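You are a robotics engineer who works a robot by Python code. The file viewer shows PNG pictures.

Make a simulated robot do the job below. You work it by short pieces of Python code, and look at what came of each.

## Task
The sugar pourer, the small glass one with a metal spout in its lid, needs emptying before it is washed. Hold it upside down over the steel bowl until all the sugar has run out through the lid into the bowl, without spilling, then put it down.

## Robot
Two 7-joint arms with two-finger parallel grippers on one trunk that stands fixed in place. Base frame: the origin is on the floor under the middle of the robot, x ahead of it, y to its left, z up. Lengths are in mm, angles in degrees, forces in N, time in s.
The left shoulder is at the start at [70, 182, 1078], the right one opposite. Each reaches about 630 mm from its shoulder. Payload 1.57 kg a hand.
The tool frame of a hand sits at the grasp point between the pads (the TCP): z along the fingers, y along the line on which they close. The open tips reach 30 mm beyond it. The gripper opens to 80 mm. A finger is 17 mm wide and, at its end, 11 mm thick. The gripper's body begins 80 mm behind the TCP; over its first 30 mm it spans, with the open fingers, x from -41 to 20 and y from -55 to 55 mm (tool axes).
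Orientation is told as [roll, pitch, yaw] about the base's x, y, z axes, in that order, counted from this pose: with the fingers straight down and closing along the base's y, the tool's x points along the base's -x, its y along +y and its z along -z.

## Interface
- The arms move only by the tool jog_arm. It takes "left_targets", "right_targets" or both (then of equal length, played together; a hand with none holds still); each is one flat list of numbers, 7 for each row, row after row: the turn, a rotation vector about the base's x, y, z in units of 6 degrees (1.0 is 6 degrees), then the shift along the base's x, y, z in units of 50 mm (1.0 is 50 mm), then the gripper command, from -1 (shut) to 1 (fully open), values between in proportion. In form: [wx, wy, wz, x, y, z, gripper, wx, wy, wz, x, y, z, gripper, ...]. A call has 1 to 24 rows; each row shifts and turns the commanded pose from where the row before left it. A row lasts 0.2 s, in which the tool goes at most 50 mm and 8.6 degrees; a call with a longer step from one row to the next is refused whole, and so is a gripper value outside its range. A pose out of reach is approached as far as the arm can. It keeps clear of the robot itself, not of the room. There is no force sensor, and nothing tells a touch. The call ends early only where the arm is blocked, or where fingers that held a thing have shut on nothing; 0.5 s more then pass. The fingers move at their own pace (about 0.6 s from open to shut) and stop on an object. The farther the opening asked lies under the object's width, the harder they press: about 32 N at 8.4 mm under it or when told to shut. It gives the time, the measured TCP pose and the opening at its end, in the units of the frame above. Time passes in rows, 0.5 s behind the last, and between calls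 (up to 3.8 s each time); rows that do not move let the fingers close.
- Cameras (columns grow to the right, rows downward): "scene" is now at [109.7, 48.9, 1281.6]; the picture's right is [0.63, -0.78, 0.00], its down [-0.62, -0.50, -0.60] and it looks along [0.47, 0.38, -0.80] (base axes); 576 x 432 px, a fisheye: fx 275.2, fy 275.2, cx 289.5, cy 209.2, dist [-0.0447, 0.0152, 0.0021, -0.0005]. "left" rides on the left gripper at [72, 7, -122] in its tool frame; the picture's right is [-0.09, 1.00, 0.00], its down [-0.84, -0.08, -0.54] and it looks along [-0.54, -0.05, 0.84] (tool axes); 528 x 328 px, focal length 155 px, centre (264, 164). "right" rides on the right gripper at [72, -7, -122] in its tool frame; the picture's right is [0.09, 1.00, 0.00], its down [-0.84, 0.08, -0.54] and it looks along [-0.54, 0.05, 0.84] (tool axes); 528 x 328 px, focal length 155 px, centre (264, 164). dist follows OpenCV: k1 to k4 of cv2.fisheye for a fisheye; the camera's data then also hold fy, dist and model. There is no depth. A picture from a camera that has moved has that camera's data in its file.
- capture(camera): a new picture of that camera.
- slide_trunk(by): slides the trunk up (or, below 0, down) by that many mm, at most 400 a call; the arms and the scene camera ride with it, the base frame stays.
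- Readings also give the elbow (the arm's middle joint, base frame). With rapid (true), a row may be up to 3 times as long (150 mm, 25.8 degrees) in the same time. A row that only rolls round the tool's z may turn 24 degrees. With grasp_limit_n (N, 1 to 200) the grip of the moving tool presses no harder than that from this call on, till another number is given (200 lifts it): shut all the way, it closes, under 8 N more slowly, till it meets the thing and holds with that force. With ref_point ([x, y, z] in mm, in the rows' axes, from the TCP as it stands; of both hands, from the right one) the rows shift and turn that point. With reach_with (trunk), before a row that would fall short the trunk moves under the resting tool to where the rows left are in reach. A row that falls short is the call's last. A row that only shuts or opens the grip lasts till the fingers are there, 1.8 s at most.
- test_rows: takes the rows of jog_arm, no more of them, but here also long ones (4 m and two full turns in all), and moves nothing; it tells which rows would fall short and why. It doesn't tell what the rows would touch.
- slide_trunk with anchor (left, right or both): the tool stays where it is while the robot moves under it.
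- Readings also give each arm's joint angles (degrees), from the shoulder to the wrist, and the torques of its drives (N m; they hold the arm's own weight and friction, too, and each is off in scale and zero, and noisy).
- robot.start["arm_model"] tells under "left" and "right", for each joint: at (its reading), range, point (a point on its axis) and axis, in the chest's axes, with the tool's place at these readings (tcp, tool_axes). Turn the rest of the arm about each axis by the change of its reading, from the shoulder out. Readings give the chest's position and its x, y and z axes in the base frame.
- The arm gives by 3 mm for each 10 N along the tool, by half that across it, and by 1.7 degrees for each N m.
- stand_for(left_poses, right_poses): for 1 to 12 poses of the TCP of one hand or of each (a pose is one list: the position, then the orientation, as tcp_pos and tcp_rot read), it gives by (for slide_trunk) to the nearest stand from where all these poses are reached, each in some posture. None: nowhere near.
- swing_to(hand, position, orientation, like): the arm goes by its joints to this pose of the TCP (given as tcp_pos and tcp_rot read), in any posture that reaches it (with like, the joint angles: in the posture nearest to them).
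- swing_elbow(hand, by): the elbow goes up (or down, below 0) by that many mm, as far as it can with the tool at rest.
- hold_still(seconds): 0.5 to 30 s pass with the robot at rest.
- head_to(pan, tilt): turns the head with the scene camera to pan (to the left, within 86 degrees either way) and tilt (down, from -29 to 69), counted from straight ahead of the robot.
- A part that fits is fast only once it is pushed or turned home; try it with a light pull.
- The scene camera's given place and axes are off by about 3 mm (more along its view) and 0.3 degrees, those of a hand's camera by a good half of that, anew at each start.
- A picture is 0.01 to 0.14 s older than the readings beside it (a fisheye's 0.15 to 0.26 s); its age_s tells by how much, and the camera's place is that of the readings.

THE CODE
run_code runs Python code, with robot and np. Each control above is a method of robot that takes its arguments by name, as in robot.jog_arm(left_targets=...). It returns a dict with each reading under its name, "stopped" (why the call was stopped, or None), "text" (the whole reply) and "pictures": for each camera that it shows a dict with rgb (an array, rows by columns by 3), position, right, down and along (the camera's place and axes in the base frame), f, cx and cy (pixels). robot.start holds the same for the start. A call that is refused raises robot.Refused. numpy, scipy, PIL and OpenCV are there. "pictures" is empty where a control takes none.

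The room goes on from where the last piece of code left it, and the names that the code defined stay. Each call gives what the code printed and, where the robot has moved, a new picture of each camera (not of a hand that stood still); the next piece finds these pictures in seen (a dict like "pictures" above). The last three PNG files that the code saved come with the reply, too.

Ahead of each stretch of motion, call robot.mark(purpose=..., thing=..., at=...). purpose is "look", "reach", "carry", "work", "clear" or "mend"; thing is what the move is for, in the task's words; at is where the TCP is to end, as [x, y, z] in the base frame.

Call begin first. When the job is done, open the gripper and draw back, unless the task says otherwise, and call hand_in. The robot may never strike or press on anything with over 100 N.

Request:
begin()

```text
The code runs in /workdir/runs/start0.
time_s: 0.0
left_tcp_pos: [229.1, 237.3, 1155.7]
left_tcp_rot: [-0.2, 0.0, 0.0]
left_finger_gap: 80.2
left_joint angles: [7.2, 143.7, 30.6, 88.7, -29.2, 115.2, -154.0]
left_joint torques: [2.16, 1.79, 1.4, -1.37, 0.0, 0.02, 0.02]
left_elbow: [65.5, 303.2, 1260.7]
right_tcp_pos: [275.6, 45.9, 1115.1]
right_tcp_rot: [0.0, 0.1, -0.1]
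right_finger_gap: 80.0
right_joint angles: [133.9, -8.9, -77.5, 55.9, -53.5, 115.1, -101.7]
right_joint torques: [4.3, 2.55, 1.72, -0.94, 0.0, 0.01, -0.03]
right_elbow: [219.7, -128.2, 1229.0]
trunk travel left (down, up): [-716.0, 224.0]
chest position: [0.7, 1.6, 1077.6]
chest axes: [[1.0, 0.0, -0.0016], [0.0, 1.0, -0.0015], [0.0016, 0.0015, 1.0]]
head pan, tilt: [39.2, 52.8]
at 0 s; pictures: scene, right, left
```

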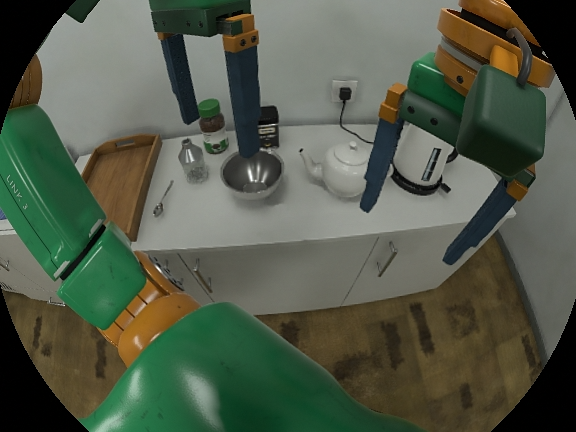

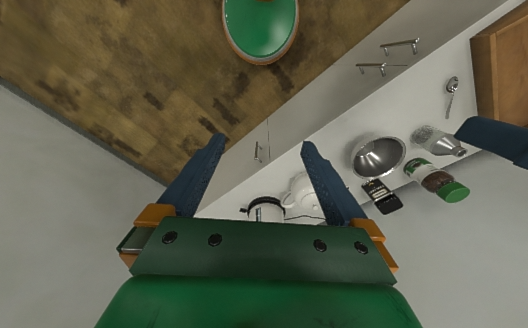

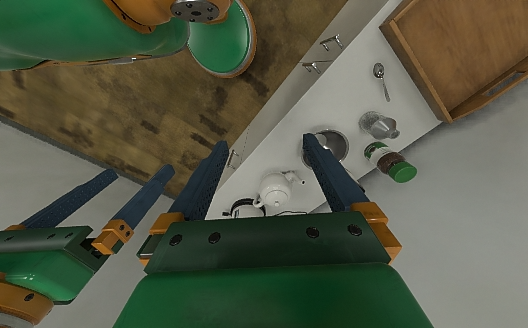

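```python
import cv2, json
from PIL import Image
st=robot.start
print(st.keys())
for k,v in st['pictures'].items():
    print(k,{a:(b if a!='rgb' else b.shape) for a,b in v.items()})
print(st['arm_model'])
def crop(pic,box,s,name):
    im=Image.fromarray(np.array(pic['rgb']).astype(np.uint8)).crop(box)
    im=im.resize((im.width*s,im.height*s),Image.BICUBIC); im.save(name)
P=st['pictures']
crop(P['scene'],(140,85,310,225),6,'a.png')
crop(P['left'],(290,70,440,200),6,'b.png')
crop(P['right'],(340,100,490,225),6,'c.png')
```

```text
dict_keys(['stopped', 'text', 'time_s', 'left_tcp_pos', 'left_tcp_rot', 'left_finger_gap', 'left_joint angles', 'left_joint torques', 'left_elbow', 'right_tcp_pos', 'right_tcp_rot', 'right_finger_gap', 'right_joint angles', 'right_joint torques', 'right_elbow', 'trunk travel left (down, up)', 'chest position', 'chest axes', 'head pan, tilt', 'pictures', 'arm_model'])
scene {'position': array([ 109.7,   48.9, 1281.6]), 'right': array([ 6.318e-01, -7.751e-01,  2.000e-04]), 'down': array([-0.6182, -0.5041, -0.6031]), 'along': array([ 0.4676,  0.381 , -0.7977]), 'f': 275.2, 'cx': 289.5, 'cy': 209.2, 'fy': 275.2, 'dist': array([-0.0447,  0.0152,  0.0021, -0.0005]), 'model': 'fisheye', 'age_s': 0.228, 'rgb': (432, 576, 3)}
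right {'position': array([ 203. ,   38.8, 1238.5]), 'right': array([-9.180e-02,  9.957e-01,  4.000e-04]), 'down': array([0.8371, 0.077 , 0.5418]), 'along': array([ 0.5394,  0.0501, -0.8405]), 'f': 155.1, 'cx': 264.0, 'cy': 164.0, 'age_s': 0.048, 'rgb': (328, 528, 3)}
left {'position': array([ 156.9,  244.6, 1276.4]), 'right': array([ 9.230e-02,  9.958e-01, -1.000e-04]), 'down': array([ 0.8366, -0.0776,  0.5423]), 'along': array([ 0.5399, -0.0502, -0.8403]), 'f': 155.1, 'cx': 264.0, 'cy': 164.0, 'age_s': 0.023, 'rgb': (328, 528, 3)}
{'left': {'at': [7.25, 143.74, 30.64, 88.68, -29.17, 115.18, -153.97], 'range': [[-66.0, 170.0], [-23.0, 147.0], [-147.0, 147.0], [2.0, 144.0], [-164.0, 164.0], [-115.0, 115.0], [-172.0, 172.0]], 'point': [[68.3, 128.2, 0.1], [68.3, 180.4, 0.2], [61.6, 219.1, 52.6], [64.1, 300.1, 184.2], [113.7, 287.9, 229.4], [225.1, 233.3, 287.9], [225.2, 233.4, 232.9]], 'axis': [[0.0, -1.0, -0.0015], [0.9918, -0.0002, 0.1277], [0.103, -0.5902, -0.8006], [0.5705, 0.6944, -0.4385], [-0.8122, 0.3979, -0.4266], [0.4388, 0.8986, 0.0027], [-0.0023, -0.0018, 1.0]], 'slides': [False, False, False, False, False, False, False], 'tcp': [225.6, 233.7, 77.9], 'tool_axes': [[-1.0, -0.0001, -0.0023], [-0.0001, 1.0, 0.0018], [0.0023, 0.0018, -1.0]]}, 'right': {'at': [133.88, -8.92, -77.46, 55.93, -53.49, 115.13, -101.74], 'range': [[-66.0, 170.0], [-23.0, 147.0], [-147.0, 147.0], [2.0, 144.0], [-164.0, 164.0], [-115.0, 115.0], [-172.0, 172.0]], 'point': [[68.3, -131.4, -0.3], [68.3, -183.7, -0.4], [114.9, -173.6, 44.6], [217.8, -128.4, 150.7], [246.1, -80.6, 190.3], [271.2, 40.7, 249.0], [271.3, 40.9, 194.0]], 'axis': [[0.0, -1.0, -0.0015], [0.6943, 0.0011, -0.7197], [0.711, 0.154, 0.6861], [-0.6535, -0.2156, 0.7256], [0.1833, 0.885, 0.428], [-0.9791, 0.2034, -0.0014], [0.0021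, 0.0034, -1.0]], 'slides': [False, False, False, False, False, False, False], 'tcp': [271.6, 41.4, 39.0], 'tool_axes': [[-1.0, 0.0, -0.0021], [0.0, 1.0, 0.0034], [0.0021, 0.0034, -1.0]]}}
at 0 s; pictures: a.png, b.png, c.png
```

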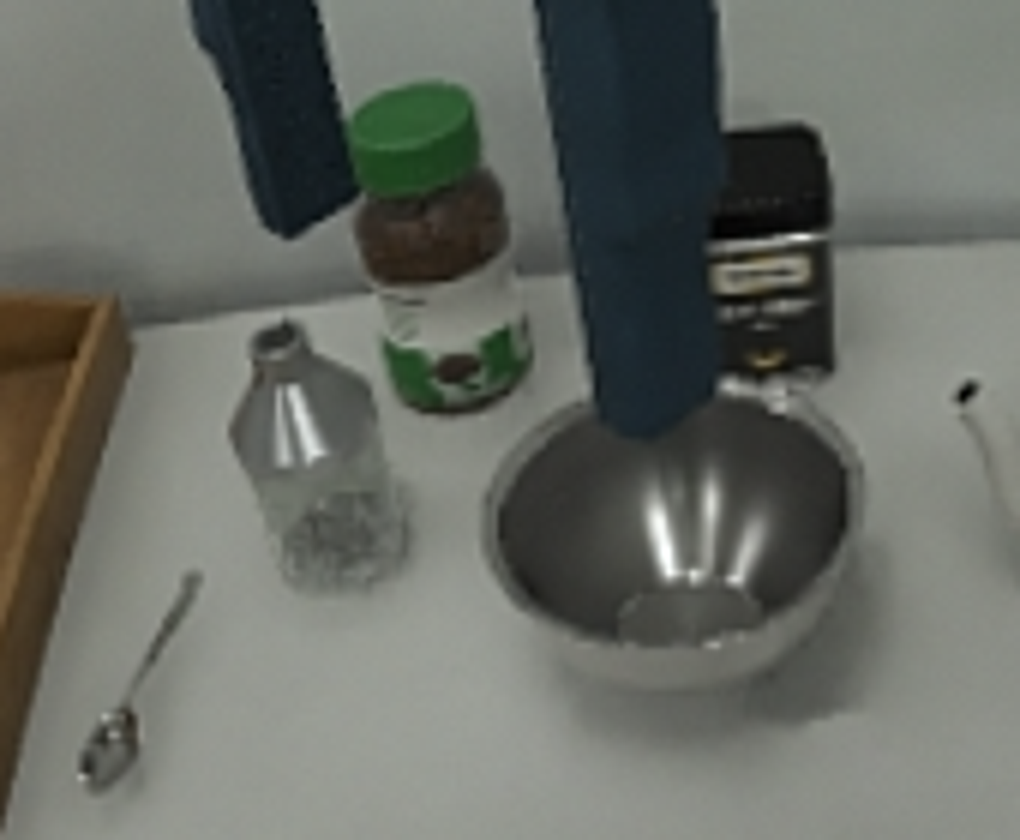

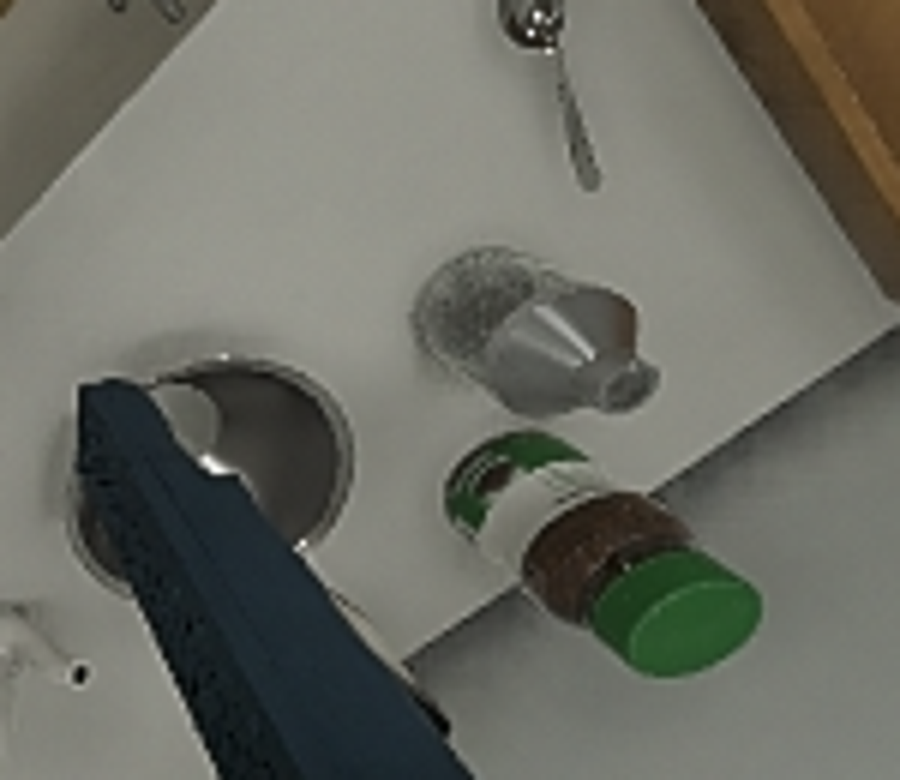

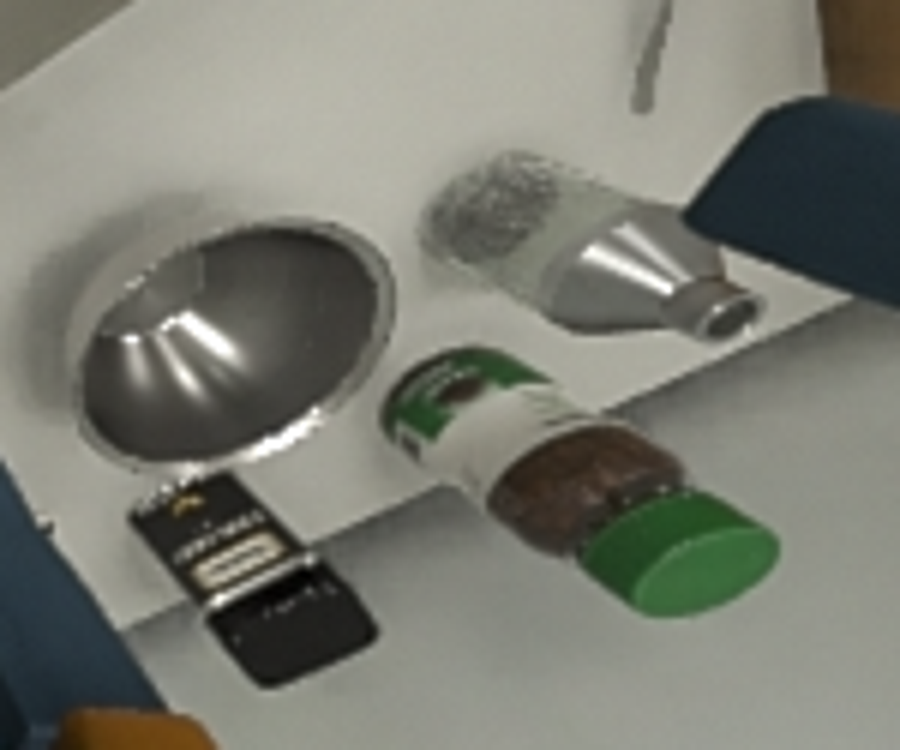

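```python
def ray(pic,u,v):
    if pic.get('model')=='fisheye':
        K=np.array([[pic['f'],0,pic['cx']],[0,pic['fy'],pic['cy']],[0,0,1.]])
        p=cv2.fisheye.undistortPoints(np.array([[[u,v]]],float),K,np.array(pic['dist'],float))[0,0]
    else:
        p=np.array([(u-pic['cx'])/pic['f'],(v-pic['cy'])/pic['f']])
    d=p[0]*pic['right']+p[1]*pic['down']+pic['along']
    return np.array(pic['position'],float),d/np.linalg.norm(d)
def proj(pic,X):
    X=np.atleast_2d(X)-pic['position']
    c=np.stack([X@pic['right'],X@pic['down'],X@pic['along']],1)
    if pic.get('model')=='fisheye':
        r=np.hypot(c[:,0],c[:,1]); th=np.arctan2(r,c[:,2]); k=pic['dist']
        td=th*(1+k[0]*th**2+k[1]*th**4+k[2]*th**6+k[3]*th**8)
        return np.stack([pic['cx']+pic['f']*td*c[:,0]/r,pic['cy']+pic['fy']*td*c[:,1]/r],1)
    return np.stack([pic['cx']+pic['f']*c[:,0]/c[:,2],pic['cy']+pic['f']*c[:,1]/c[:,2]],1)
def tri(obs):
    A=np.zeros((3,3));b=np.zeros(3)
    for pic,u,v in obs:
        o,d=ray(pic,u,v);M=np.eye(3)-np.outer(d,d);A+=M;b+=M@o
    X=np.linalg.solve(A,b)
    return X.round(1),[ (proj(p,X)[0]-[u,v]).round(1).tolist() for p,u,v in obs]
def onz(pic,u,v,z):
    o,d=ray(pic,u,v);return o+d*(z-o[2])/d[2]
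S=lambda x,y:(P['scene'],140+x/6-.5,85+y/6-.5)
L=lambda x,y:(P['left'],290+x/6-.5,70+y/6-.5)
R_=lambda x,y:(P['right'],340+x/6-.5,100+y/6-.5)
print('spout',tri([S(277,338),L(632,387),R_(733,317)]))
print('jar top',tri([S(412,115),L(695,625),R_(707,575)]))
print('spoon end',tri([S(194,576),L(591,186),R_(642,110)]))
print('pourer base',tri([S(345,545),L(474,305),R_(487,212)]))
print('teapot spout',tri([S(967,392),L(78,674)]))
print('bowl rim',tri([S(673,515),R_(235,345)]))
```

```text
spout (array([354.8, 593.6, 866.6]), [[-0.0, 0.1], [-0.0, 0.0], [0.0, 0.0]])
jar top (array([478.2, 646.6, 897.3]), [[-0.4, 0.2], [0.0, 0.9], [-0.2, -0.6]])
spoon end (array([293.7, 639.7, 737.7]), [[0.7, 0.1], [0.3, -0.3], [0.5, -0.1]])
pourer base (array([356.8, 595.5, 734.8]), [[0.3, -0.1], [0.1, -0.0], [0.1, -0.2]])
teapot spout (array([519.1, 347.9, 848.9]), [[-0.0, 0.0], [-0.0, -0.0]])
bowl rim (array([404.4, 402.4, 835.3]), [[-0.1, -0.5], [-0.3, -0.3]])
at 0 s; pictures: none, as the robot has not moved
```

```python
from scipy.optimize import least_squares
def fitcircle(obs,x0):
    def res(p):
        return [np.linalg.norm(onz(pc,u,v,p[2])[:2]-p[:2])-p[3] for pc,u,v in obs]
    r=least_squares(res,x0);return r.x.round(1),np.round(r.fun,1)
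obs=[S(482,520),S(500,585),S(560,632),S(660,652),S(760,630),S(835,570),S(866,490),S(845,425),S(790,390),S(570,392),S(510,445),
R_(396,295),R_(370,240),R_(290,217),R_(200,235),R_(120,295),R_(75,380),R_(90,445),R_(160,473),R_(270,450),R_(360,375),
L(353,455),L(325,390),L(240,356),L(320,538),L(68,515),L(100,580)]
print(fitcircle(obs,[430,450,800,80]))
def ortho(pic,z,xr=(0,900),yr=(-100,1000),s=1.0):
    xs=np.arange(xr[1],xr[0],-1/s);ys=np.arange(yr[1],yr[0],-1/s)
    X,Y=np.meshgrid(xs,ys,indexing='ij')
    uv=proj(pic,np.stack([X.ravel(),Y.ravel(),np.full(X.size,z)],1)).astype(np.float32)
    im=cv2.remap(np.array(pic['rgb']).astype(np.uint8),uv[:,0].reshape(X.shape),uv[:,1].reshape(X.shape),cv2.INTER_CUBIC)
    for x in range(xr[0],xr[1],100):
        r=int((xr[1]-x)*s);cv2.line(im,(0,r),(im.shape[1],r),(255,255,0),1);cv2.putText(im,str(x),(2,r-2),0,.4,(255,0,0))
    for y in range(yr[0],yr[1],100):
        c=int((yr[1]-y)*s);cv2.line(im,(c,0),(c,im.shape[0]),(255,255,0),1);cv2.putText(im,str(y),(c+2,12),0,.4,(255,0,0))
    return im
Image.fromarray(ortho(P['scene'],730)).save('a.png')
Image.fromarray(ortho(P['left'],730)).save('b.png')
Image.fromarray(ortho(P['right'],730)).save('c.png')
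```

```text
(array([422.1, 422.4, 816.1,  79.5]), array([-0.3, -0.1,  0.3,  1.6,  1.4, -1.6, -0.9,  2.8,  2. ,  8.2,  3.2,
       -1. , -0.8, -0.7,  1.9,  0.1, -0.3,  1.1, -1.2, -2.4, -4.8, -1.2,
       -1.3, -0. , -2.4, -2.1, -1.6]))
at 0 s; pictures: a.png, b.png, c.png
```

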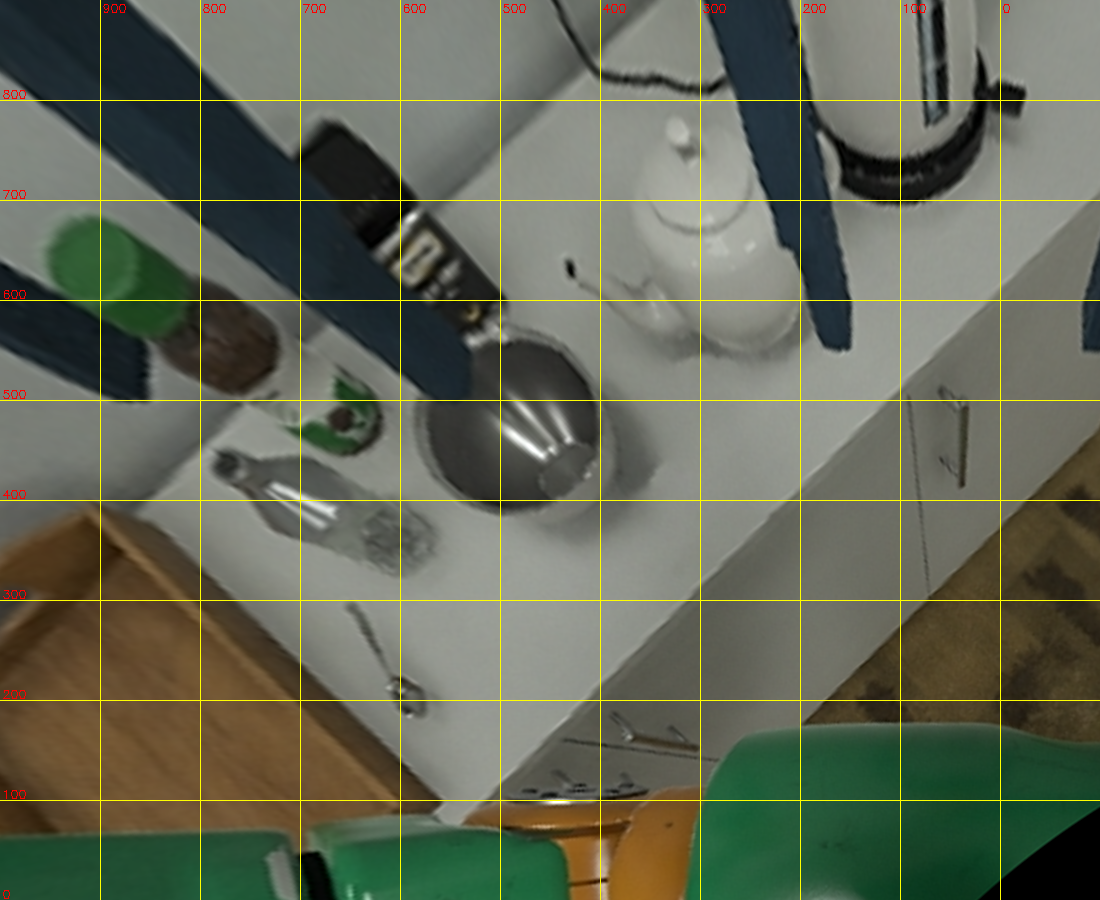

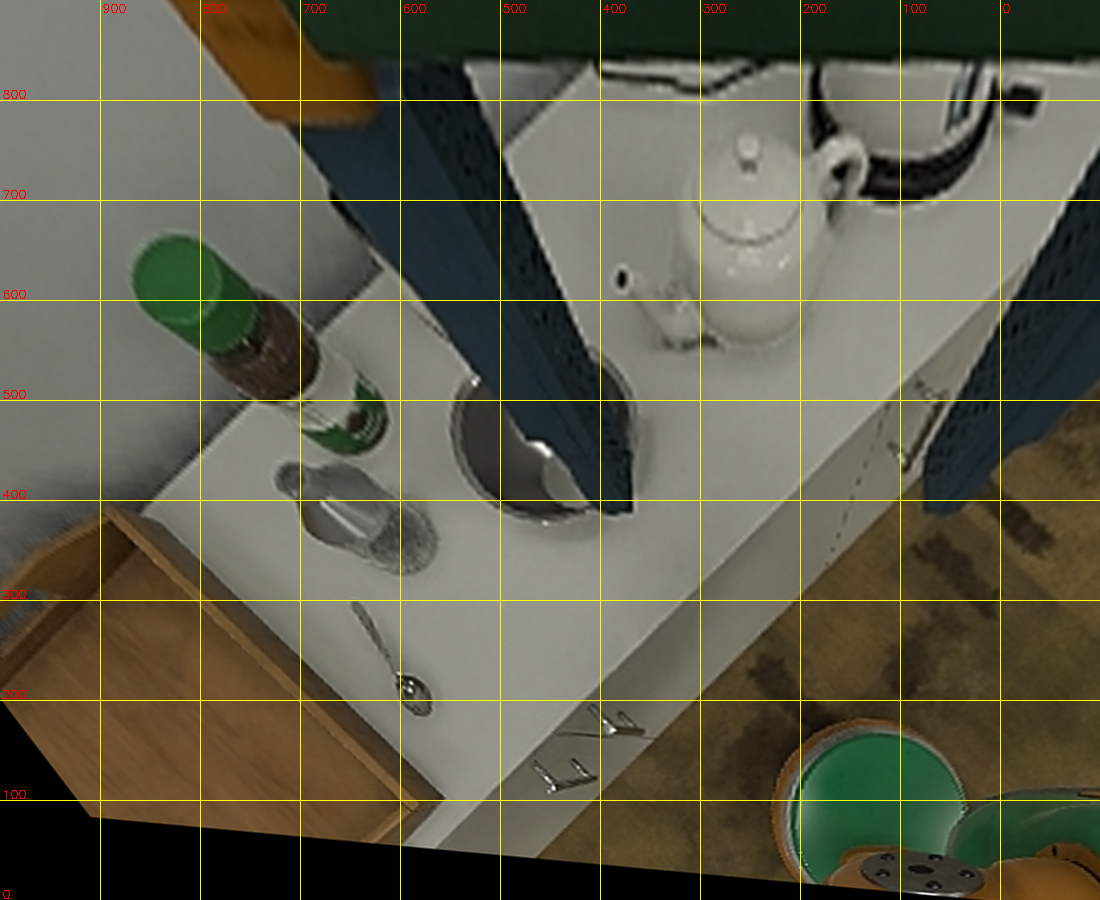

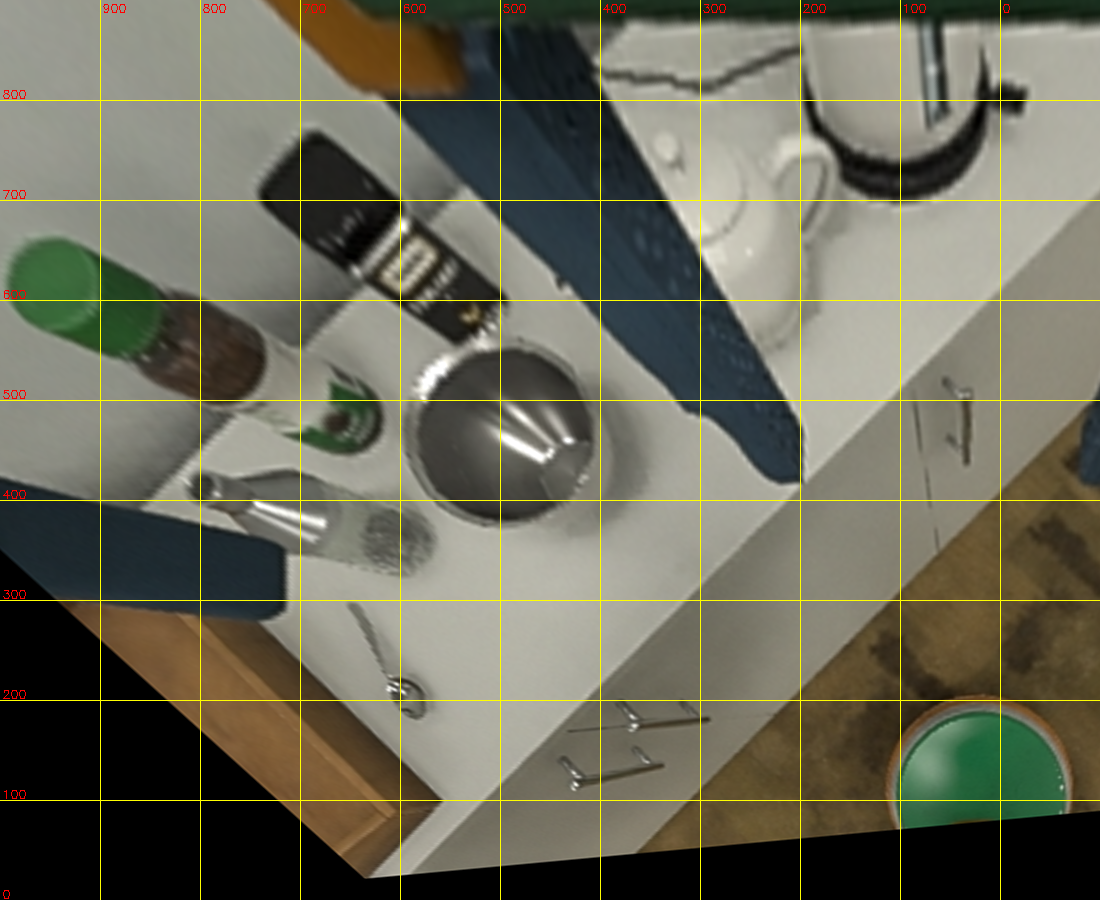

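```python
from scipy.spatial.transform import Rotation as Rot
def circ(c,r,z,n=48):
    a=np.linspace(0,2*np.pi,n);return np.stack([c[0]+r*np.cos(a),c[1]+r*np.sin(a),np.full(n,z)],1)
def overlay(pic,box,s,curves,name):
    im=Image.fromarray(np.array(pic['rgb']).astype(np.uint8)).crop(box)
    im=np.array(im.resize((im.width*s,im.height*s),Image.BICUBIC))
    for c in curves:
        uv=(proj(pic,c)+.5-np.array(box[:2]))*s
        for p in uv: cv2.circle(im,(int(p[0]),int(p[1])),1,(255,0,0),-1)
    Image.fromarray(im).save(name)
pc=(355.5,594.5)
cur=[circ(pc,32,730),circ(pc,32,805),circ(pc,13,866),circ((422,424),80,812)]
overlay(P['scene'],(165,125,295,210),8,cur,'a.png')
overlay(P['left'],(295,95,415,180),8,cur,'b.png')
overlay(P['right'],(345,112,475,190),8,cur,'c.png')
AM=st['arm_model']['left']
def fk(q,chest=np.array([0.7,1.6,1077.6])):
    Rm=np.eye(3);t=np.zeros(3);pts=[]
    for i in range(7):
        a=np.array(AM['axis'][i]);a/=np.linalg.norm(a);p=np.array(AM['point'][i])
        pts.append(Rm@p+t+chest)
        Ri=Rot.from_rotvec(a*np.radians(q[i]-AM['at'][i])).as_matrix()
        t=t+Rm@(p-Ri@p);Rm=Rm@Ri
    return Rm@np.array(AM['tcp'])+t+chest,Rm@np.array(AM['tool_axes']).T,np.array(pts)
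R0=np.diag([-1.,1,-1])
def rpy2R(r): return Rot.from_euler('xyz',r,degrees=True).as_matrix()@R0
def R2rpy(Rm): return Rot.from_matrix(Rm@R0).as_euler('xyz',degrees=True)
def side(yaw,tilt,roll=0):
    z=np.array([np.cos(np.radians(yaw))*np.cos(np.radians(tilt)),np.sin(np.radians(yaw))*np.cos(np.radians(tilt)),-np.sin(np.radians(tilt))])
    x=np.array([0,0,1.])-z*z[2];x/=np.linalg.norm(x)
    return np.stack([x,np.cross(z,x),z],1)@Rot.from_euler('z',roll,degrees=True).as_matrix()
lo=np.array(AM['range'])[:,0];hi=np.array(AM['range'])[:,1]
def ik(p,Rm,q0,dz=0,w=0.02):
    ch=np.array([0.7,1.6,1077.6+dz]);q0=np.clip(q0,lo+.1,hi-.1)
    def res(q):
        a,b,_=fk(q,ch);return np.r_[a-p,200*Rot.from_matrix(b@Rm.T).as_rotvec(),w*(q-q0)]
    r=least_squares(res,q0,bounds=(lo,hi));return r.x,np.linalg.norm(r.fun[:6]),fk(r.x,ch)[2]
print(fk(st['left_joint angles'])[0], R2rpy(side(42,10)))
rng=np.random.default_rng(0)
for dz in (-100,-170):
    print('dz',dz)
    for k in range(14):
        q,e,pts=ik(np.array([355.5,594.5,780]),side(42,10),rng.uniform(lo,hi),dz,0.005)
        if e<2: print(q.round(0),pts[3].round(0))
```

```text
[ 226.31635257  235.55135691 1155.20490914] [   0.   80. -138.]
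dz -100
[-26.  50.  30.  83. 159.  18.  78.] [ 29. 356. 850.]
[  69.   20.  118.   83. -164.   68. -110.] [250. 277. 898.]
[ -14.   38.   40.   83.   16.  -17. -157.] [ 45. 327. 815.]
[ 166.  142. -140.   83. -164.   17.   22.] [ 46. 327. 814.]
[   5.   23.   57.   83. -139.   29.  -32.] [ 98. 285. 786.]
[  17.   17.   69.   83. -138.   39.  -51.] [137. 266. 787.]
[ -24.   47.   32.   83.  -15.  -17. -111.] [ 30. 351. 843.]
[ -25.   49.   31.   83.  -18.  -17. -107.] [ 29. 354. 847.]
[-24.  48.  31.  83. 164.  17.  70.] [ 30. 352. 844.]
[ 24.  92. -76.  83. -39. -46. -24.] [ 79. 401. 969.]
[ -14.   38.   40.   83. -164.   17.   22.] [ 46. 327. 814.]
[170.  87. 136.  83. 141.  47. 158.] [ 84. 401. 972.]
dz -170
[ 116.   36.  129.   95.  164.   68. -143.] [224. 325. 969.]
[ 126.   42.  133.   95.  159.   64. -154.] [199. 341. 984.]
[170.  67. 131.  95. 150.  48. 166.] [ 96. 389. 976.]
[ -43.   60.   45.   95.   -1.  -27. -109.] [ 15. 379. 827.]
[  97.  108. -119.   95.  159.   31.  115.] [ 23. 396. 891.]
[-66.  69.  52.  94. 164.  29. 102.] [ 17. 392. 870.]
[  58.   14.   92.   95. -164.   68.  -76.] [243. 258. 798.]
[114.  35. 128.  95. -15. -68.  40.] [229. 321. 965.]
[ 69.  16. 100.  95.  10. -70.  91.] [259. 262. 832.]
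[ 56.  14.  90.  95.  17. -67. 106.] [239. 258. 792.]
[ 122.   40.  131.   95.  161.   66. -149.] [210. 334. 979.]
[-66.  69.  52.  95. -15. -29. -79.] [ 17. 392. 870.]
[  14.   25.   61.   95. -150.   48.  -26.] [124. 292. 726.]
at 0 s; pictures: a.png, b.png, c.png
```

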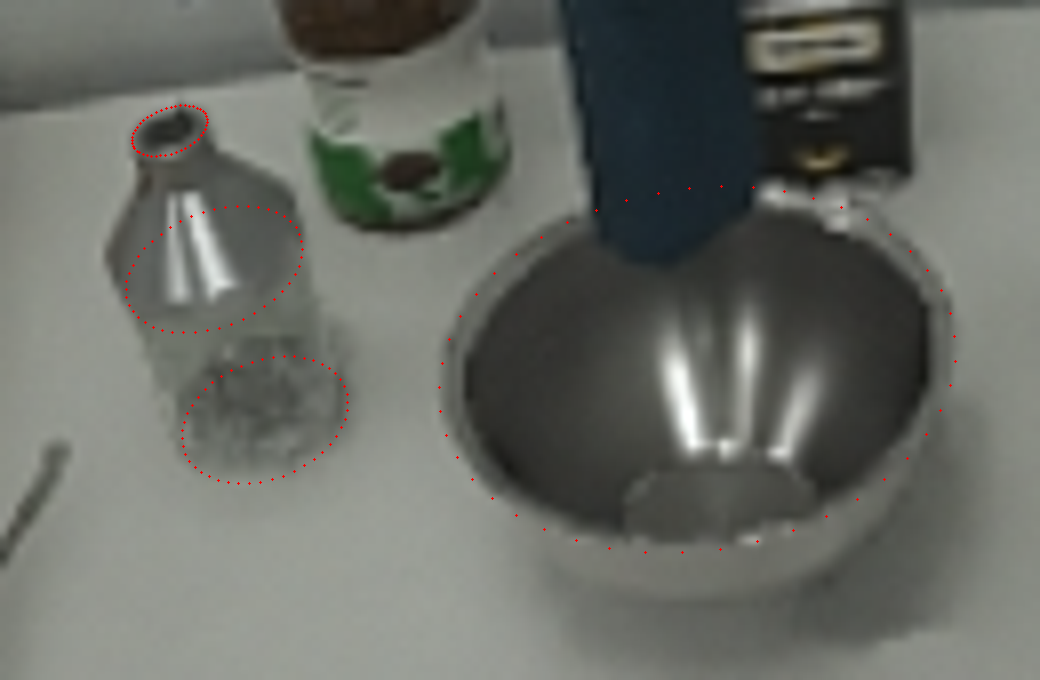

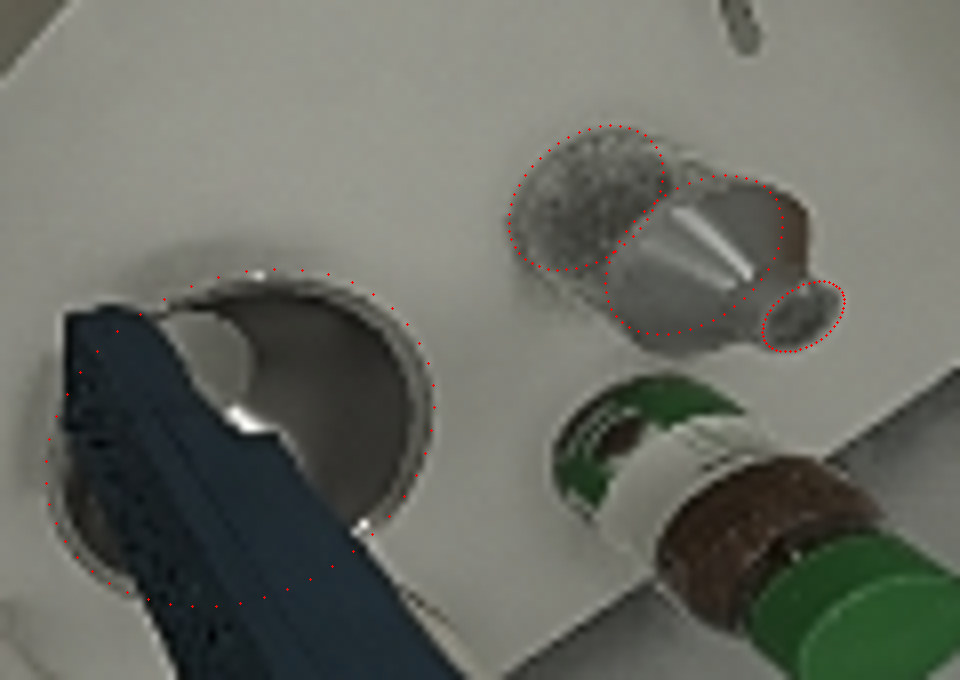

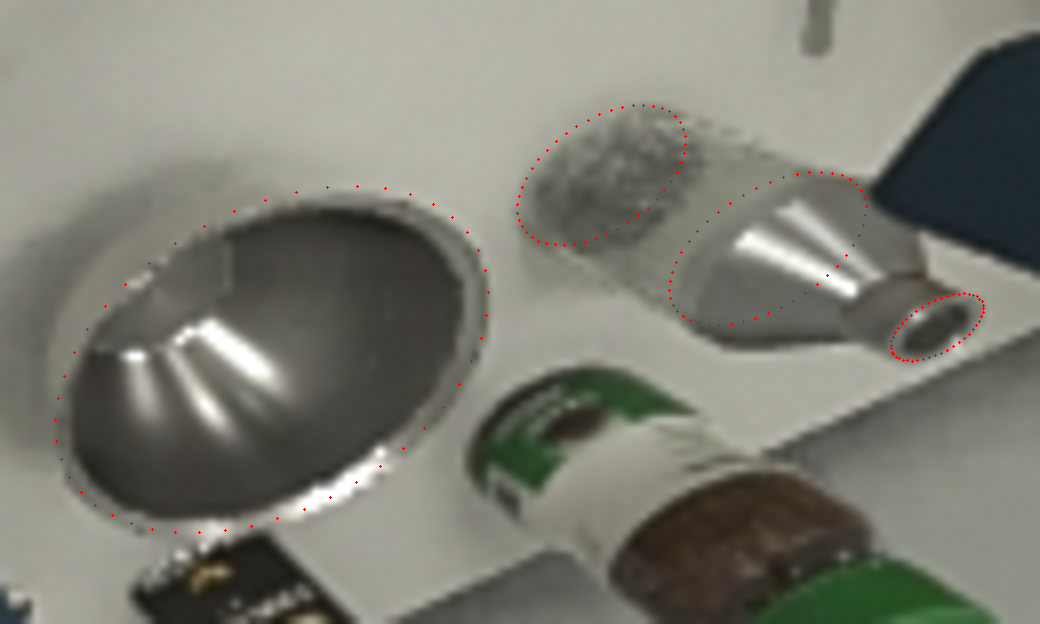

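```python
PC=np.array([355.5,594.5]);BC=np.array([422.,424.]);ZT=730;ZG=780;LS=866-ZG
TILT=10
Rg=side(42,TILT); sp_tool=Rg.T@np.array([0,0,LS])
def pourpose(phi,yaw,spout,sgn=-1):
    h=np.array([np.cos(np.radians(yaw)),np.sin(np.radians(yaw)),0])
    Rm=Rot.from_rotvec(h*np.radians(sgn*phi)).as_matrix()@side(yaw,TILT)
    return np.array(spout)-Rm@sp_tool,Rm
def path(yaw):
    ps=[(np.r_[PC,ZG]-90*Rg[:,2],Rg),(np.r_[PC,ZG],Rg),(np.r_[PC,ZG+60],Rg),(np.r_[PC,ZG+115],Rg)]
    for phi,z in [(0,990),(30,980),(60,948),(90,905),(105,880),(120,858),(135,842),(150,832),(165,826),(180,824)]:
        ps.append(pourpose(phi,yaw,[*BC,z]))
    return ps
for dz in (0,-110):
  for q0 in ([-26,50,30,83,-21,-18,-102],[0,70,-20,83,-40,-35,-50]):
    print(dz,q0);q=np.array(q0,float)
    for p,Rm in path(38):
        q,e,pts=ik(p,Rm,q,dz);print(q.round(0),round(e,1),pts[3].round(0))
ps=path(38)
print(robot.stand_for(left_poses=[[*map(float,p),*map(float,R2rpy(Rm))] for p,Rm in ps[:2]+ps[4:]])['text'])
```

```text
0 [-26, 50, 30, 83, -21, -18, -102]
[-37.  32.  26.  88. -78. -20. -53.] 0.1 [-22. 307. 922.]
[  -6.   48.   -1.   49. -101.  -22.  -16.] 0.1 [ 76. 345. 931.]
[-26.  64.   3.  73. -56. -29. -43.] 0.0 [ 48. 379. 983.]
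[-49.  69.  27.  86. -36. -30. -58.] 0.0 [  31.  390. 1018.]
[-11.  57.  -6. 116. -26. -63. -95.] 0.0 [ 68. 364. 955.]
[ -4.  43.  -4. 114. -28. -56. -79.] 0.0 [ 80. 330. 916.]
[ -1.  28.   0. 110. -35. -44. -60.] 0.0 [ 87. 285. 885.]
[  0.  11.  10. 106. -40. -27. -42.] 0.0 [ 93. 229. 865.]
[  2.   3.  17. 103. -40. -17. -34.] 0.0 [ 97. 200. 861.]
[  3.  -3.  24. 101. -37.  -9. -28.] 0.0 [101. 181. 861.]
[  4.  -5.  28. 100. -30.  -4. -22.] 0.0 [103. 173. 861.]
[  4.  -6.  31. 100. -23.  -2. -15.] 0.0 [102. 171. 861.]
[  3.  -6.  34. 101. -15.  -0.  -7.] 0.0 [100. 172. 861.]
[  3.  -6.  37. 101.  -7.  -0.   1.] 0.0 [ 98. 174. 860.]
0 [0, 70, -20, 83, -40, -35, -50]
[-34.  76. -30.  88. -52. -65. -23.] 0.0 [  50.  392. 1016.]
[  2.  61. -38.  49. -72. -37. -14.] 0.0 [ 90. 366. 960.]
[ -8.  81. -40.  73. -48. -44. -24.] 0.0 [  79.  395. 1026.]
[ -9.  98. -46.  86. -36. -48. -21.] 0.0 [  86.  401. 1089.]
[ 12.  77. -43. 116. -21. -72. -71.] 0.0 [  99.  392. 1020.]
[ 12.  68. -38. 114. -25. -69. -50.] 0.0 [107. 379. 989.]
[ 10.  58. -33. 110. -34. -63. -26.] 0.0 [111. 360. 956.]
[  6.  49. -26. 106. -45. -57.   3.] 0.0 [106. 341. 931.]
[  4.  45. -23. 103. -52. -54.  20.] 0.0 [101. 331. 920.]
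[  1.  42. -20. 101. -59. -52.  38.] 0.0 [ 94. 324. 912.]
[ -1.  41. -16. 100. -64. -51.  55.] 0.0 [ 87. 320. 908.]
[ -4.  39. -12. 100. -67. -50.  72.] 0.0 [ 78. 317. 905.]
[ -8.  38.  -7. 101. -69. -49.  88.] 0.0 [ 68. 315. 903.]
[-11.  37.  -2. 101. -70. -48. 103.] 0.0 [ 59. 313. 902.]
-110 [-26, 50, 30, 83, -21, -18, -102]
[ -52.   36.   46.  115.  -17.  -27. -105.] 0.0 [-52. 324. 852.]
[ -28.   51.   32.   85.  -17.  -19. -104.] 0.0 [ 26. 359. 846.]
[ -43.   60.   45.   95.   -0.  -27. -109.] 0.0 [ 15. 379. 887.]
[ -53.   64.   61.   99.   17.  -33. -120.] 0.0 [ 12. 387. 912.]
[-60.  89.  53. 128.   4. -75. -87.] 0.0 [ 86. 401. 962.]
[-65.  97.  54. 127.   2. -75. -51.] 0.0 [115. 397. 975.]
[-66. 104.  50. 125.  -4. -76. -13.] 0.0 [139. 390. 984.]
[-66. 109.  44. 123. -11. -79.  24.] 0.0 [154. 383. 988.]
[-66. 111.  40. 122. -15. -81.  43.] 0.0 [159. 381. 989.]
[-66. 111.  37. 121. -19. -84.  61.] 0.0 [159. 381. 989.]
[-66. 109.  35. 121. -22. -86.  77.] 0.0 [153. 384. 986.]
[-66. 106.  35. 122. -24. -86.  91.] 0.0 [142. 389. 981.]
[-66. 101.  36. 122. -27. -86. 104.] 0.0 [127. 394. 974.]
[-66.  96.  37. 123. -28. -85. 118.] 0.0 [110. 398. 967.]
-110 [0, 70, -20, 83, -40, -35, -50]
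[ -4. 111. -69. 115. -36. -73. -14.] 0.0 [  81.  393. 1027.]
[  3.  95. -56.  85. -37. -47. -23.] 0.0 [ 81. 401. 970.]
[  5. 109. -57.  95. -30. -44. -23.] 0.0 [  76.  394. 1023.]
[  7. 121. -56.  99. -25. -38. -22.] 0.0 [  69.  379. 1064.]
[ 23.  92. -32. 128.   4. -74. -84.] 0.0 [ 88. 401. 972.]
[ 25.  79. -28. 127.   0. -75. -65.] 0.0 [109. 394. 929.]
[ 22.  67. -23. 125.  -9. -73. -44.] 0.0 [123. 379. 888.]
[ 15.  55. -15. 123. -19. -66. -21.] 0.0 [123. 359. 849.]
[ 10.  49. -10. 122. -25. -62.  -9.] 0.0 [116. 346. 829.]
[  6.  43.  -4. 121. -30. -57.   3.] 0.0 [108. 331. 811.]
[  3.  37.   2. 121. -32. -52.  14.] 0.0 [100. 315. 796.]
[  1.  31.   9. 122. -33. -47.  23.] 0.0 [ 95. 298. 783.]
[ -0.  25.  15. 122. -32. -43.  32.] 0.0 [ 91. 281. 773.]
[ -0.  20.  21. 123. -29. -39.  40.] 0.0 [ 90. 266. 766.]
by: -100.0
at 0 s; pictures: scene
```

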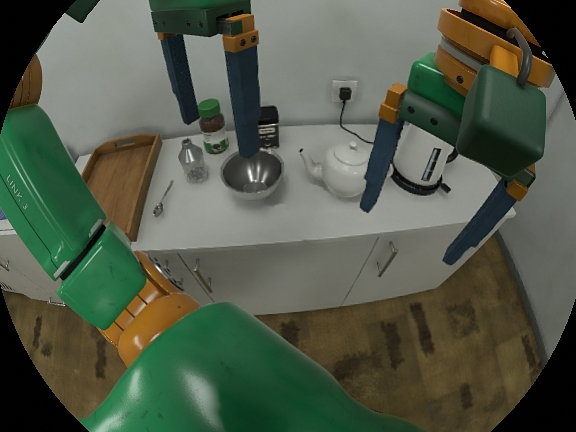

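```python
robot.mark(purpose="reach",thing="sugar pourer",at=[355.5,594.5,780])
r=robot.slide_trunk(by=-100);print(r['text'])
def cur(r): return np.array(r['left_tcp_pos'],float),rpy2R(r['left_tcp_rot'])
def rows_from(p0,Ra,poses,g):
    out=[]
    for i,(p,Rm) in enumerate(poses):
        w=np.degrees(Rot.from_matrix(Rm@Ra.T).as_rotvec())/6
        out+=[*map(float,w),*map(float,(p-p0)/50),float(g[i] if hasattr(g,'__len__') else g)]
        p0,Ra=p,Rm
    return out
p0,Ra=cur(r)
print(np.degrees(Rot.from_matrix(Rg@Ra.T).as_rotvec()))
pre=(np.r_[PC,ZG]-120*Rg[:,2]+[0,0,90],Rg)
t=robot.test_rows(left_targets=rows_from(p0,Ra,[pre]+path(38),1));print(t['text'])
```

```text
time_s: 1.6
left_tcp_pos: [229.4, 236.9, 1056.5]
left_tcp_rot: [-0.2, 0.1, 0.0]
left_finger_gap: 80.2
left_joint angles: [7.3, 144.0, 30.3, 88.3, -29.0, 115.3, -154.3]
left_joint torques: [1.97, 2.03, 1.13, -1.22, 0.01, -0.05, -0.01]
left_elbow: [66.2, 304.1, 1164.2]
right_tcp_pos: [274.3, 44.6, 1017.7]
right_tcp_rot: [0.0, 0.1, -0.1]
right_finger_gap: 80.0
right_joint angles: [134.0, -9.1, -77.3, 55.4, -53.5, 115.5, -101.8]
right_joint torques: [4.14, 2.18, 1.54, -0.94, -0.11, -0.03, -0.02]
right_elbow: [219.1, -123.3, 1127.8]
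trunk travel left (down, up): [-616.0, 324.0]
chest position: [1.3, 0.7, 977.8]
chest axes: [[1.0, 0.0, -0.0016], [0.0, 1.0, -0.0015], [0.0016, 0.0015, 1.0]]
head pan, tilt: [39.2, 52.8]
[  92.46241385   35.27244222 -110.36183785]
left hand would fall short: row 1, 2, 3, 4, 5, 6, 7, 8, 9, 10, 11, 12, 13, 14, 15 (row 1: the arm would meet the robot's body; short by 283.0 mm and 129.0 degrees; another posture of the arm reaches the last pose; with reach_with the robot looks for a place from which the rows are in reach)
at 2 s; pictures: scene, right, left
```

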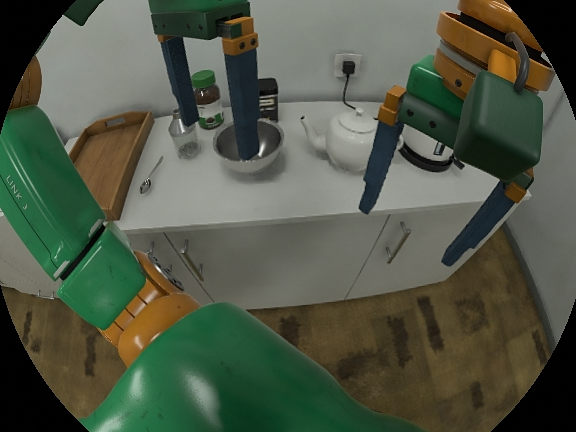

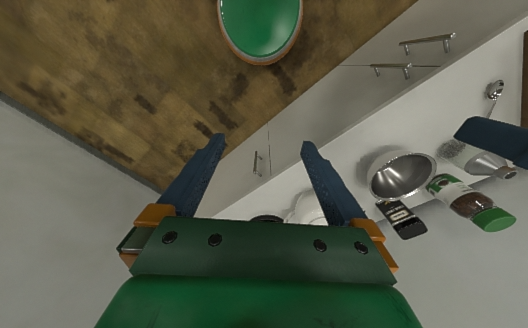

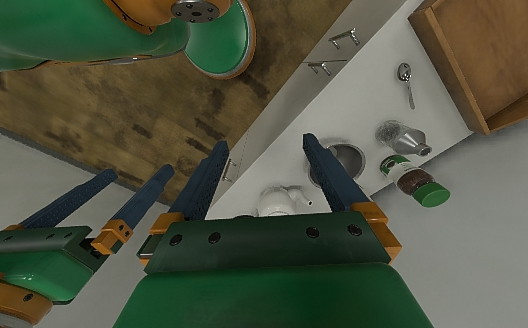

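```python
qs=np.array(r['left_joint angles']);ch=np.array(r['chest position'])
pre=(np.r_[PC,ZG]-110*Rg[:,2]+[0,0,70],Rg)
qe,e,pts=ik(*pre,np.array([-5,105,-45,110,-35,-60,-35.]),-100);print(pre[0],qe.round(0),e,pts.round(0))
arc=[]
for s in np.linspace(0,1,11)[1:]:
    p,Rm,pts=fk(qs+(qe-qs)*s,ch);arc.append((p,Rm));print(p.round(0),Rm[:,2].round(2),pts[3].round(0),pts[5].round(0))
arc[-1]=pre
pp=path(38)
t=robot.test_rows(left_targets=rows_from(p0,Ra,arc+pp[1:],1));print(t['text'])
```

```text
[274.99597357 522.01384902 869.10129954] [  4. 129. -76. 129. -36. -70. -11.] 0.010687914710967007 [[  69.  130.  978.]
 [  69.  182.  978.]
 [  66.  233. 1019.]
 [  65.  365. 1100.]
 [  86.  386. 1038.]
 [ 121.  384.  906.]
 [ 162.  420.  896.]]
[ 281.  239. 1026.] [ 0.14 -0.11 -0.98] [  69.  308. 1157.] [ 251.  262. 1233.]
[330. 254. 997.] [ 0.29 -0.17 -0.94] [  71.  315. 1152.] [ 268.  290. 1195.]
[370. 279. 969.] [ 0.45 -0.18 -0.88] [  73.  323. 1146.] [ 276.  317. 1153.]
[398. 312. 942.] [ 0.59 -0.14 -0.8 ] [  74.  330. 1139.] [ 275.  342. 1110.]
[412. 350. 918.] [ 0.7  -0.06 -0.71] [  75.  337. 1132.] [ 265.  363. 1067.]
[412. 391. 896.] [ 0.79  0.06 -0.62] [  74.  344. 1126.] [ 247.  379. 1025.]
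[397. 432. 878.] [ 0.83  0.2  -0.52] [  73.  350. 1119.] [222. 389. 987.]
[367. 469. 867.] [ 0.84  0.36 -0.41] [  71.  355. 1112.] [191. 393. 953.]
[326. 499. 864.] [ 0.8   0.52 -0.3 ] [  69.  360. 1106.] [158. 391. 926.]
[276. 521. 869.] [ 0.73  0.66 -0.17] [  66.  364. 1100.] [122. 383. 906.]
every row is in reach
at 2 s; pictures: scene
```

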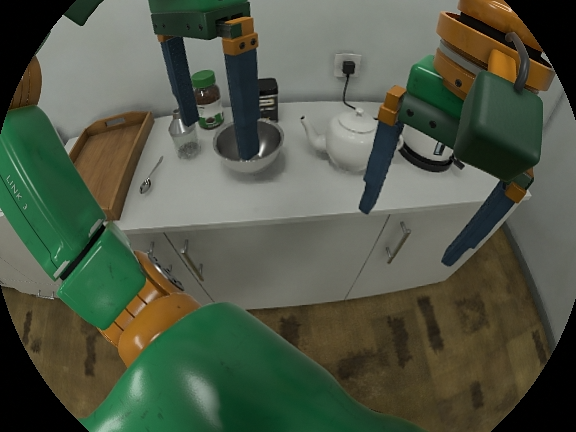

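```python
from scipy.spatial.transform import Slerp
pre=(np.r_[PC,ZG]-115*Rg[:,2]+[0,0,25],Rg)
sl=Slerp(np.linspace(0,1,11),Rot.from_matrix([Ra]+[a[1] for a in arc]))
for ctl in ([270,400,1000],[320,400,980],[370,380,960]):
    ctl=np.array(ctl,float)
    arc2=[((1-s)**2*p0+2*s*(1-s)*ctl+s*s*pre[0],sl(s).as_matrix()) for s in np.linspace(0,1,23)[1:]]
    rows=rows_from(p0,Ra,arc2,1);A=np.array(rows).reshape(-1,7)
    print(ctl,np.linalg.norm(A[:,:3],axis=1).max()*6,np.linalg.norm(A[:,3:6],axis=1).max()*50)
    print(robot.test_rows(left_targets=rows)['text'])
    print(robot.test_rows(left_targets=rows_from(p0,Ra,arc2[1::2]+pp[1:2]+pp[3:],1))['text'])
    q=qs.copy()
    for p,Rm in arc2[1::2]:
        q,e,pts=ik(p,Rm,q,-100);print(p.round(0),q.round(0),round(e,1),pts[3].round(0),(p+Rm@[72,7,-122]).round(0))
```

```text
[ 270.  400. 1000.] 10.80787225523662 19.07782783676065
left hand would fall short: row 21, 22 (row 21: joint 2, 5 at its end (1 is at the shoulder); short by 10.0 mm and 5.0 degrees; another posture of the arm reaches the last pose; with reach_with the robot looks for a place from which the rows are in reach)
left hand would fall short: row 11, 12, 14, 15, 16, 17, 18, 19, 20, 21, 22, 23 (row 11: joint 2, 5 at its end (1 is at the shoulder); short by 30.0 mm and 13.0 degrees; another posture of the arm reaches the last pose; with reach_with the robot looks for a place from which the rows are in reach)
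[ 236.  266. 1045.] [  16.  137.   20.   91.  -33.  109. -142.] 0.0 [  44.  326. 1142.] [ 151.  261. 1158.]
[ 243.  295. 1032.] [  28.  131.    8.   95.  -37.  103. -128.] 0.0 [  20.  345. 1117.] [ 152.  274. 1139.]
[ 249.  323. 1017.] [  42.  129.   -9.  100.  -40.   94. -115.] 0.0 [  -6.  353. 1094.] [ 158.  286. 1120.]
[ 254.  350. 1000.] [  54.  133.  -26.  105.  -42.   83. -104.] 0.0 [ -34.  348. 1078.] [ 168.  300. 1102.]
[258. 376. 981.] [ 62. 139. -41. 111. -43.  69. -93.] 0.0 [ -59.  337. 1066.] [ 180.  317. 1084.]
[262. 402. 960.] [ 65. 144. -54. 118. -45.  53. -82.] 0.0 [ -77.  324. 1060.] [ 191.  338. 1065.]
[265. 427. 937.] [ 69. 147. -65. 124. -53.  37. -65.] 0.0 [ -88.  318. 1049.] [ 200.  361. 1044.]
[268. 451. 912.] [ 74. 147. -78. 129. -76.  23. -36.] 0.0 [ -94.  319. 1030.] [ 204.  384. 1020.]
[270. 474. 885.] [ 48. 145. -88. 132. -50. -18. -45.] 0.0 [ -53.  327. 1089.] [204. 407. 991.]
[271. 497. 856.] [ 51. 133. -98. 131. -42. -39. -46.] 0.0 [ -36.  356. 1060.] [201. 426. 957.]
[271. 519. 825.] [  58.  119. -111.  125.  -42.  -58.  -38.] 0.0 [ -11.  382. 1019.] [196. 441. 917.]
[320. 400. 980.] 10.80787225523662 18.192491494246536
every row is in reach
every row is in reach
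[ 245.  266. 1042.] [  14.  137.   20.   91.  -33.  108. -142.] 0.0 [  49.  326. 1143.] [ 159.  261. 1155.]
[ 258.  295. 1026.] [  24.  131.    8.   95.  -38.  100. -128.] 0.0 [  30.  345. 1119.] [ 166.  274. 1133.]
[ 268.  323. 1009.] [  37.  128.   -7.  100.  -41.   90. -115.] 0.0 [   7.  355. 1098.] [ 178.  286. 1112.]
[277. 350. 990.] [  48.  131.  -25.  105.  -43.   78. -104.] 0.0 [ -19.  353. 1084.] [ 191.  300. 1092.]
[283. 376. 971.] [ 55. 136. -40. 111. -44.  63. -92.] 0.0 [ -42.  344. 1076.] [ 205.  317. 1074.]
[287. 402. 950.] [ 58. 141. -53. 118. -45.  46. -81.] 0.0 [ -59.  333. 1073.] [ 216.  338. 1055.]
[288. 427. 927.] [ 56. 145. -65. 124. -45.  26. -70.] 0.0 [ -65.  323. 1080.] [ 223.  361. 1035.]
[288. 451. 904.] [ 51. 146. -76. 129. -40.   3. -64.] 0.0 [ -57.  323. 1089.] [ 224.  384. 1012.]
[284. 474. 879.] [ 51. 140. -87. 131. -34. -18. -62.] 0.0 [ -49.  339. 1075.] [219. 407. 985.]
[279. 497. 853.] [  60.  132. -101.  130.  -35.  -36.  -57.] 0.0 [ -45.  359. 1039.] [209. 426. 954.]
[271. 519. 825.] [  70.  122. -118.  125.  -41.  -54.  -44.] 0.0 [ -28.  377. 1002.] [196. 441. 917.]
[370. 380. 960.] 10.80787225523662 19.958628447874037
every row is in reach
every row is in reach
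[ 253.  263. 1039.] [  12.  137.   21.   91.  -33.  106. -142.] 0.0 [  55.  324. 1145.] [ 168.  258. 1152.]
[ 273.  289. 1020.] [  20.  131.   10.   95.  -37.   96. -128.] 0.0 [  39.  343. 1124.] [ 181.  268. 1127.]
[ 288.  315. 1001.] [  31.  128.   -5.  100.  -41.   86. -114.] 0.0 [  19.  354. 1104.] [ 198.  278. 1104.]
[300. 340. 981.] [  42.  130.  -22.  107.  -43.   72. -101.] 0.0 [  -5.  354. 1092.] [ 215.  291. 1083.]
[308. 366. 961.] [ 48. 135. -37. 113. -44.  56. -90.] 0.0 [ -26.  347. 1088.] [ 230.  307. 1064.]
[312. 392. 940.] [ 49. 140. -50. 120. -44.  37. -78.] 0.0 [ -39.  337. 1090.] [ 241.  328. 1045.]
[311. 417. 918.] [ 46. 143. -62. 125. -42.  16. -69.] 0.0 [ -40.  328. 1100.] [ 246.  351. 1025.]
[307. 443. 896.] [ 42. 142. -72. 130. -36.  -5. -64.] 0.0 [ -32.  332. 1102.] [ 244.  376. 1004.]
[299. 468. 873.] [ 45. 136. -83. 132. -32. -24. -61.] 0.0 [ -30.  349. 1081.] [234. 401. 979.]
[287. 493. 849.] [ 54. 129. -98. 130. -35. -40. -54.] 0.0 [ -29.  366. 1046.] [218. 423. 950.]
[271. 519. 825.] [  61.  120. -113.  125.  -42.  -57.  -39.] 0.0 [ -16.  381. 1014.] [196. 441. 917.]
at 2 s; pictures: scene
```

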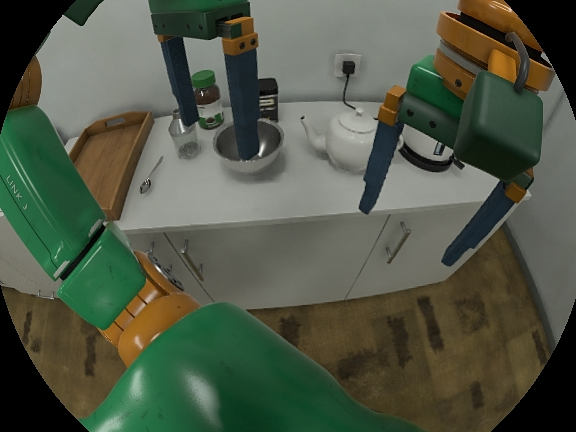

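```python
def resample(fn,n=None,maxdeg=8.3,maxmm=45,N=400):
    ss=np.linspace(0,1,N+1);ps=[fn(s) for s in ss]
    c=[max(np.degrees(Rot.from_matrix(b[1]@a[1].T).magnitude())/maxdeg,np.linalg.norm(b[0]-a[0])/maxmm) for a,b in zip(ps,ps[1:])]
    c=np.r_[0,np.cumsum(c)];n=n or int(np.ceil(c[-1]))
    return [fn(min(1,np.interp(c[-1]*(i+1)/n,c,ss))) for i in range(n)]
ctl=np.array([375,380,962.])
arc3=resample(lambda s:((1-s)**2*p0+2*s*(1-s)*ctl+s*s*pre[0],sl(s).as_matrix()))
print(len(arc3))
rows=rows_from(p0,Ra,arc3,1)
t=robot.test_rows(left_targets=rows)['text'];print(t)
if 'every row' in t:
    robot.mark(purpose="reach",thing="sugar pourer",at=[float(v) for v in pre[0]])
    r=robot.jog_arm(left_targets=rows);print(r['text'])
```

```text
27
Traceback (most recent call last):
  File "code9", line 11, in <module>
    t=robot.test_rows(left_targets=rows)['text'];print(t)
      ~~~~~~~~~~~~~~~^^^^^^^^^^^^^^^^^^^
Refused: targets must be a list of 7 to 168 entries
at 2 s; pictures: none, as the robot has not moved
```

```python
geo=Slerp([0,1],Rot.from_matrix([Ra,Rg]))
def mk(b):
    def fn(s):
        A=sl(s);B=geo(s);return ((1-s)**2*p0+2*s*(1-s)*ctl+s*s*pre[0],(Rot.from_rotvec((B*A.inv()).as_rotvec()*b)*A).as_matrix())
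    return fn
for b in (0.15,0.22,0.35):
    a=resample(mk(b),maxdeg=8.5);print(b,len(a))
    if len(a)<=24:
        print(robot.test_rows(left_targets=rows_from(p0,Ra,a,1))['text'])
        print(robot.test_rows(left_targets=rows_from(p0,Ra,resample(mk(b),n=12)+pp[1:2]+pp[3:],1))['text'])
```

```text
0.15 26
0.22 26
0.35 27
at 2 s; pictures: none, as the robot has not moved
```

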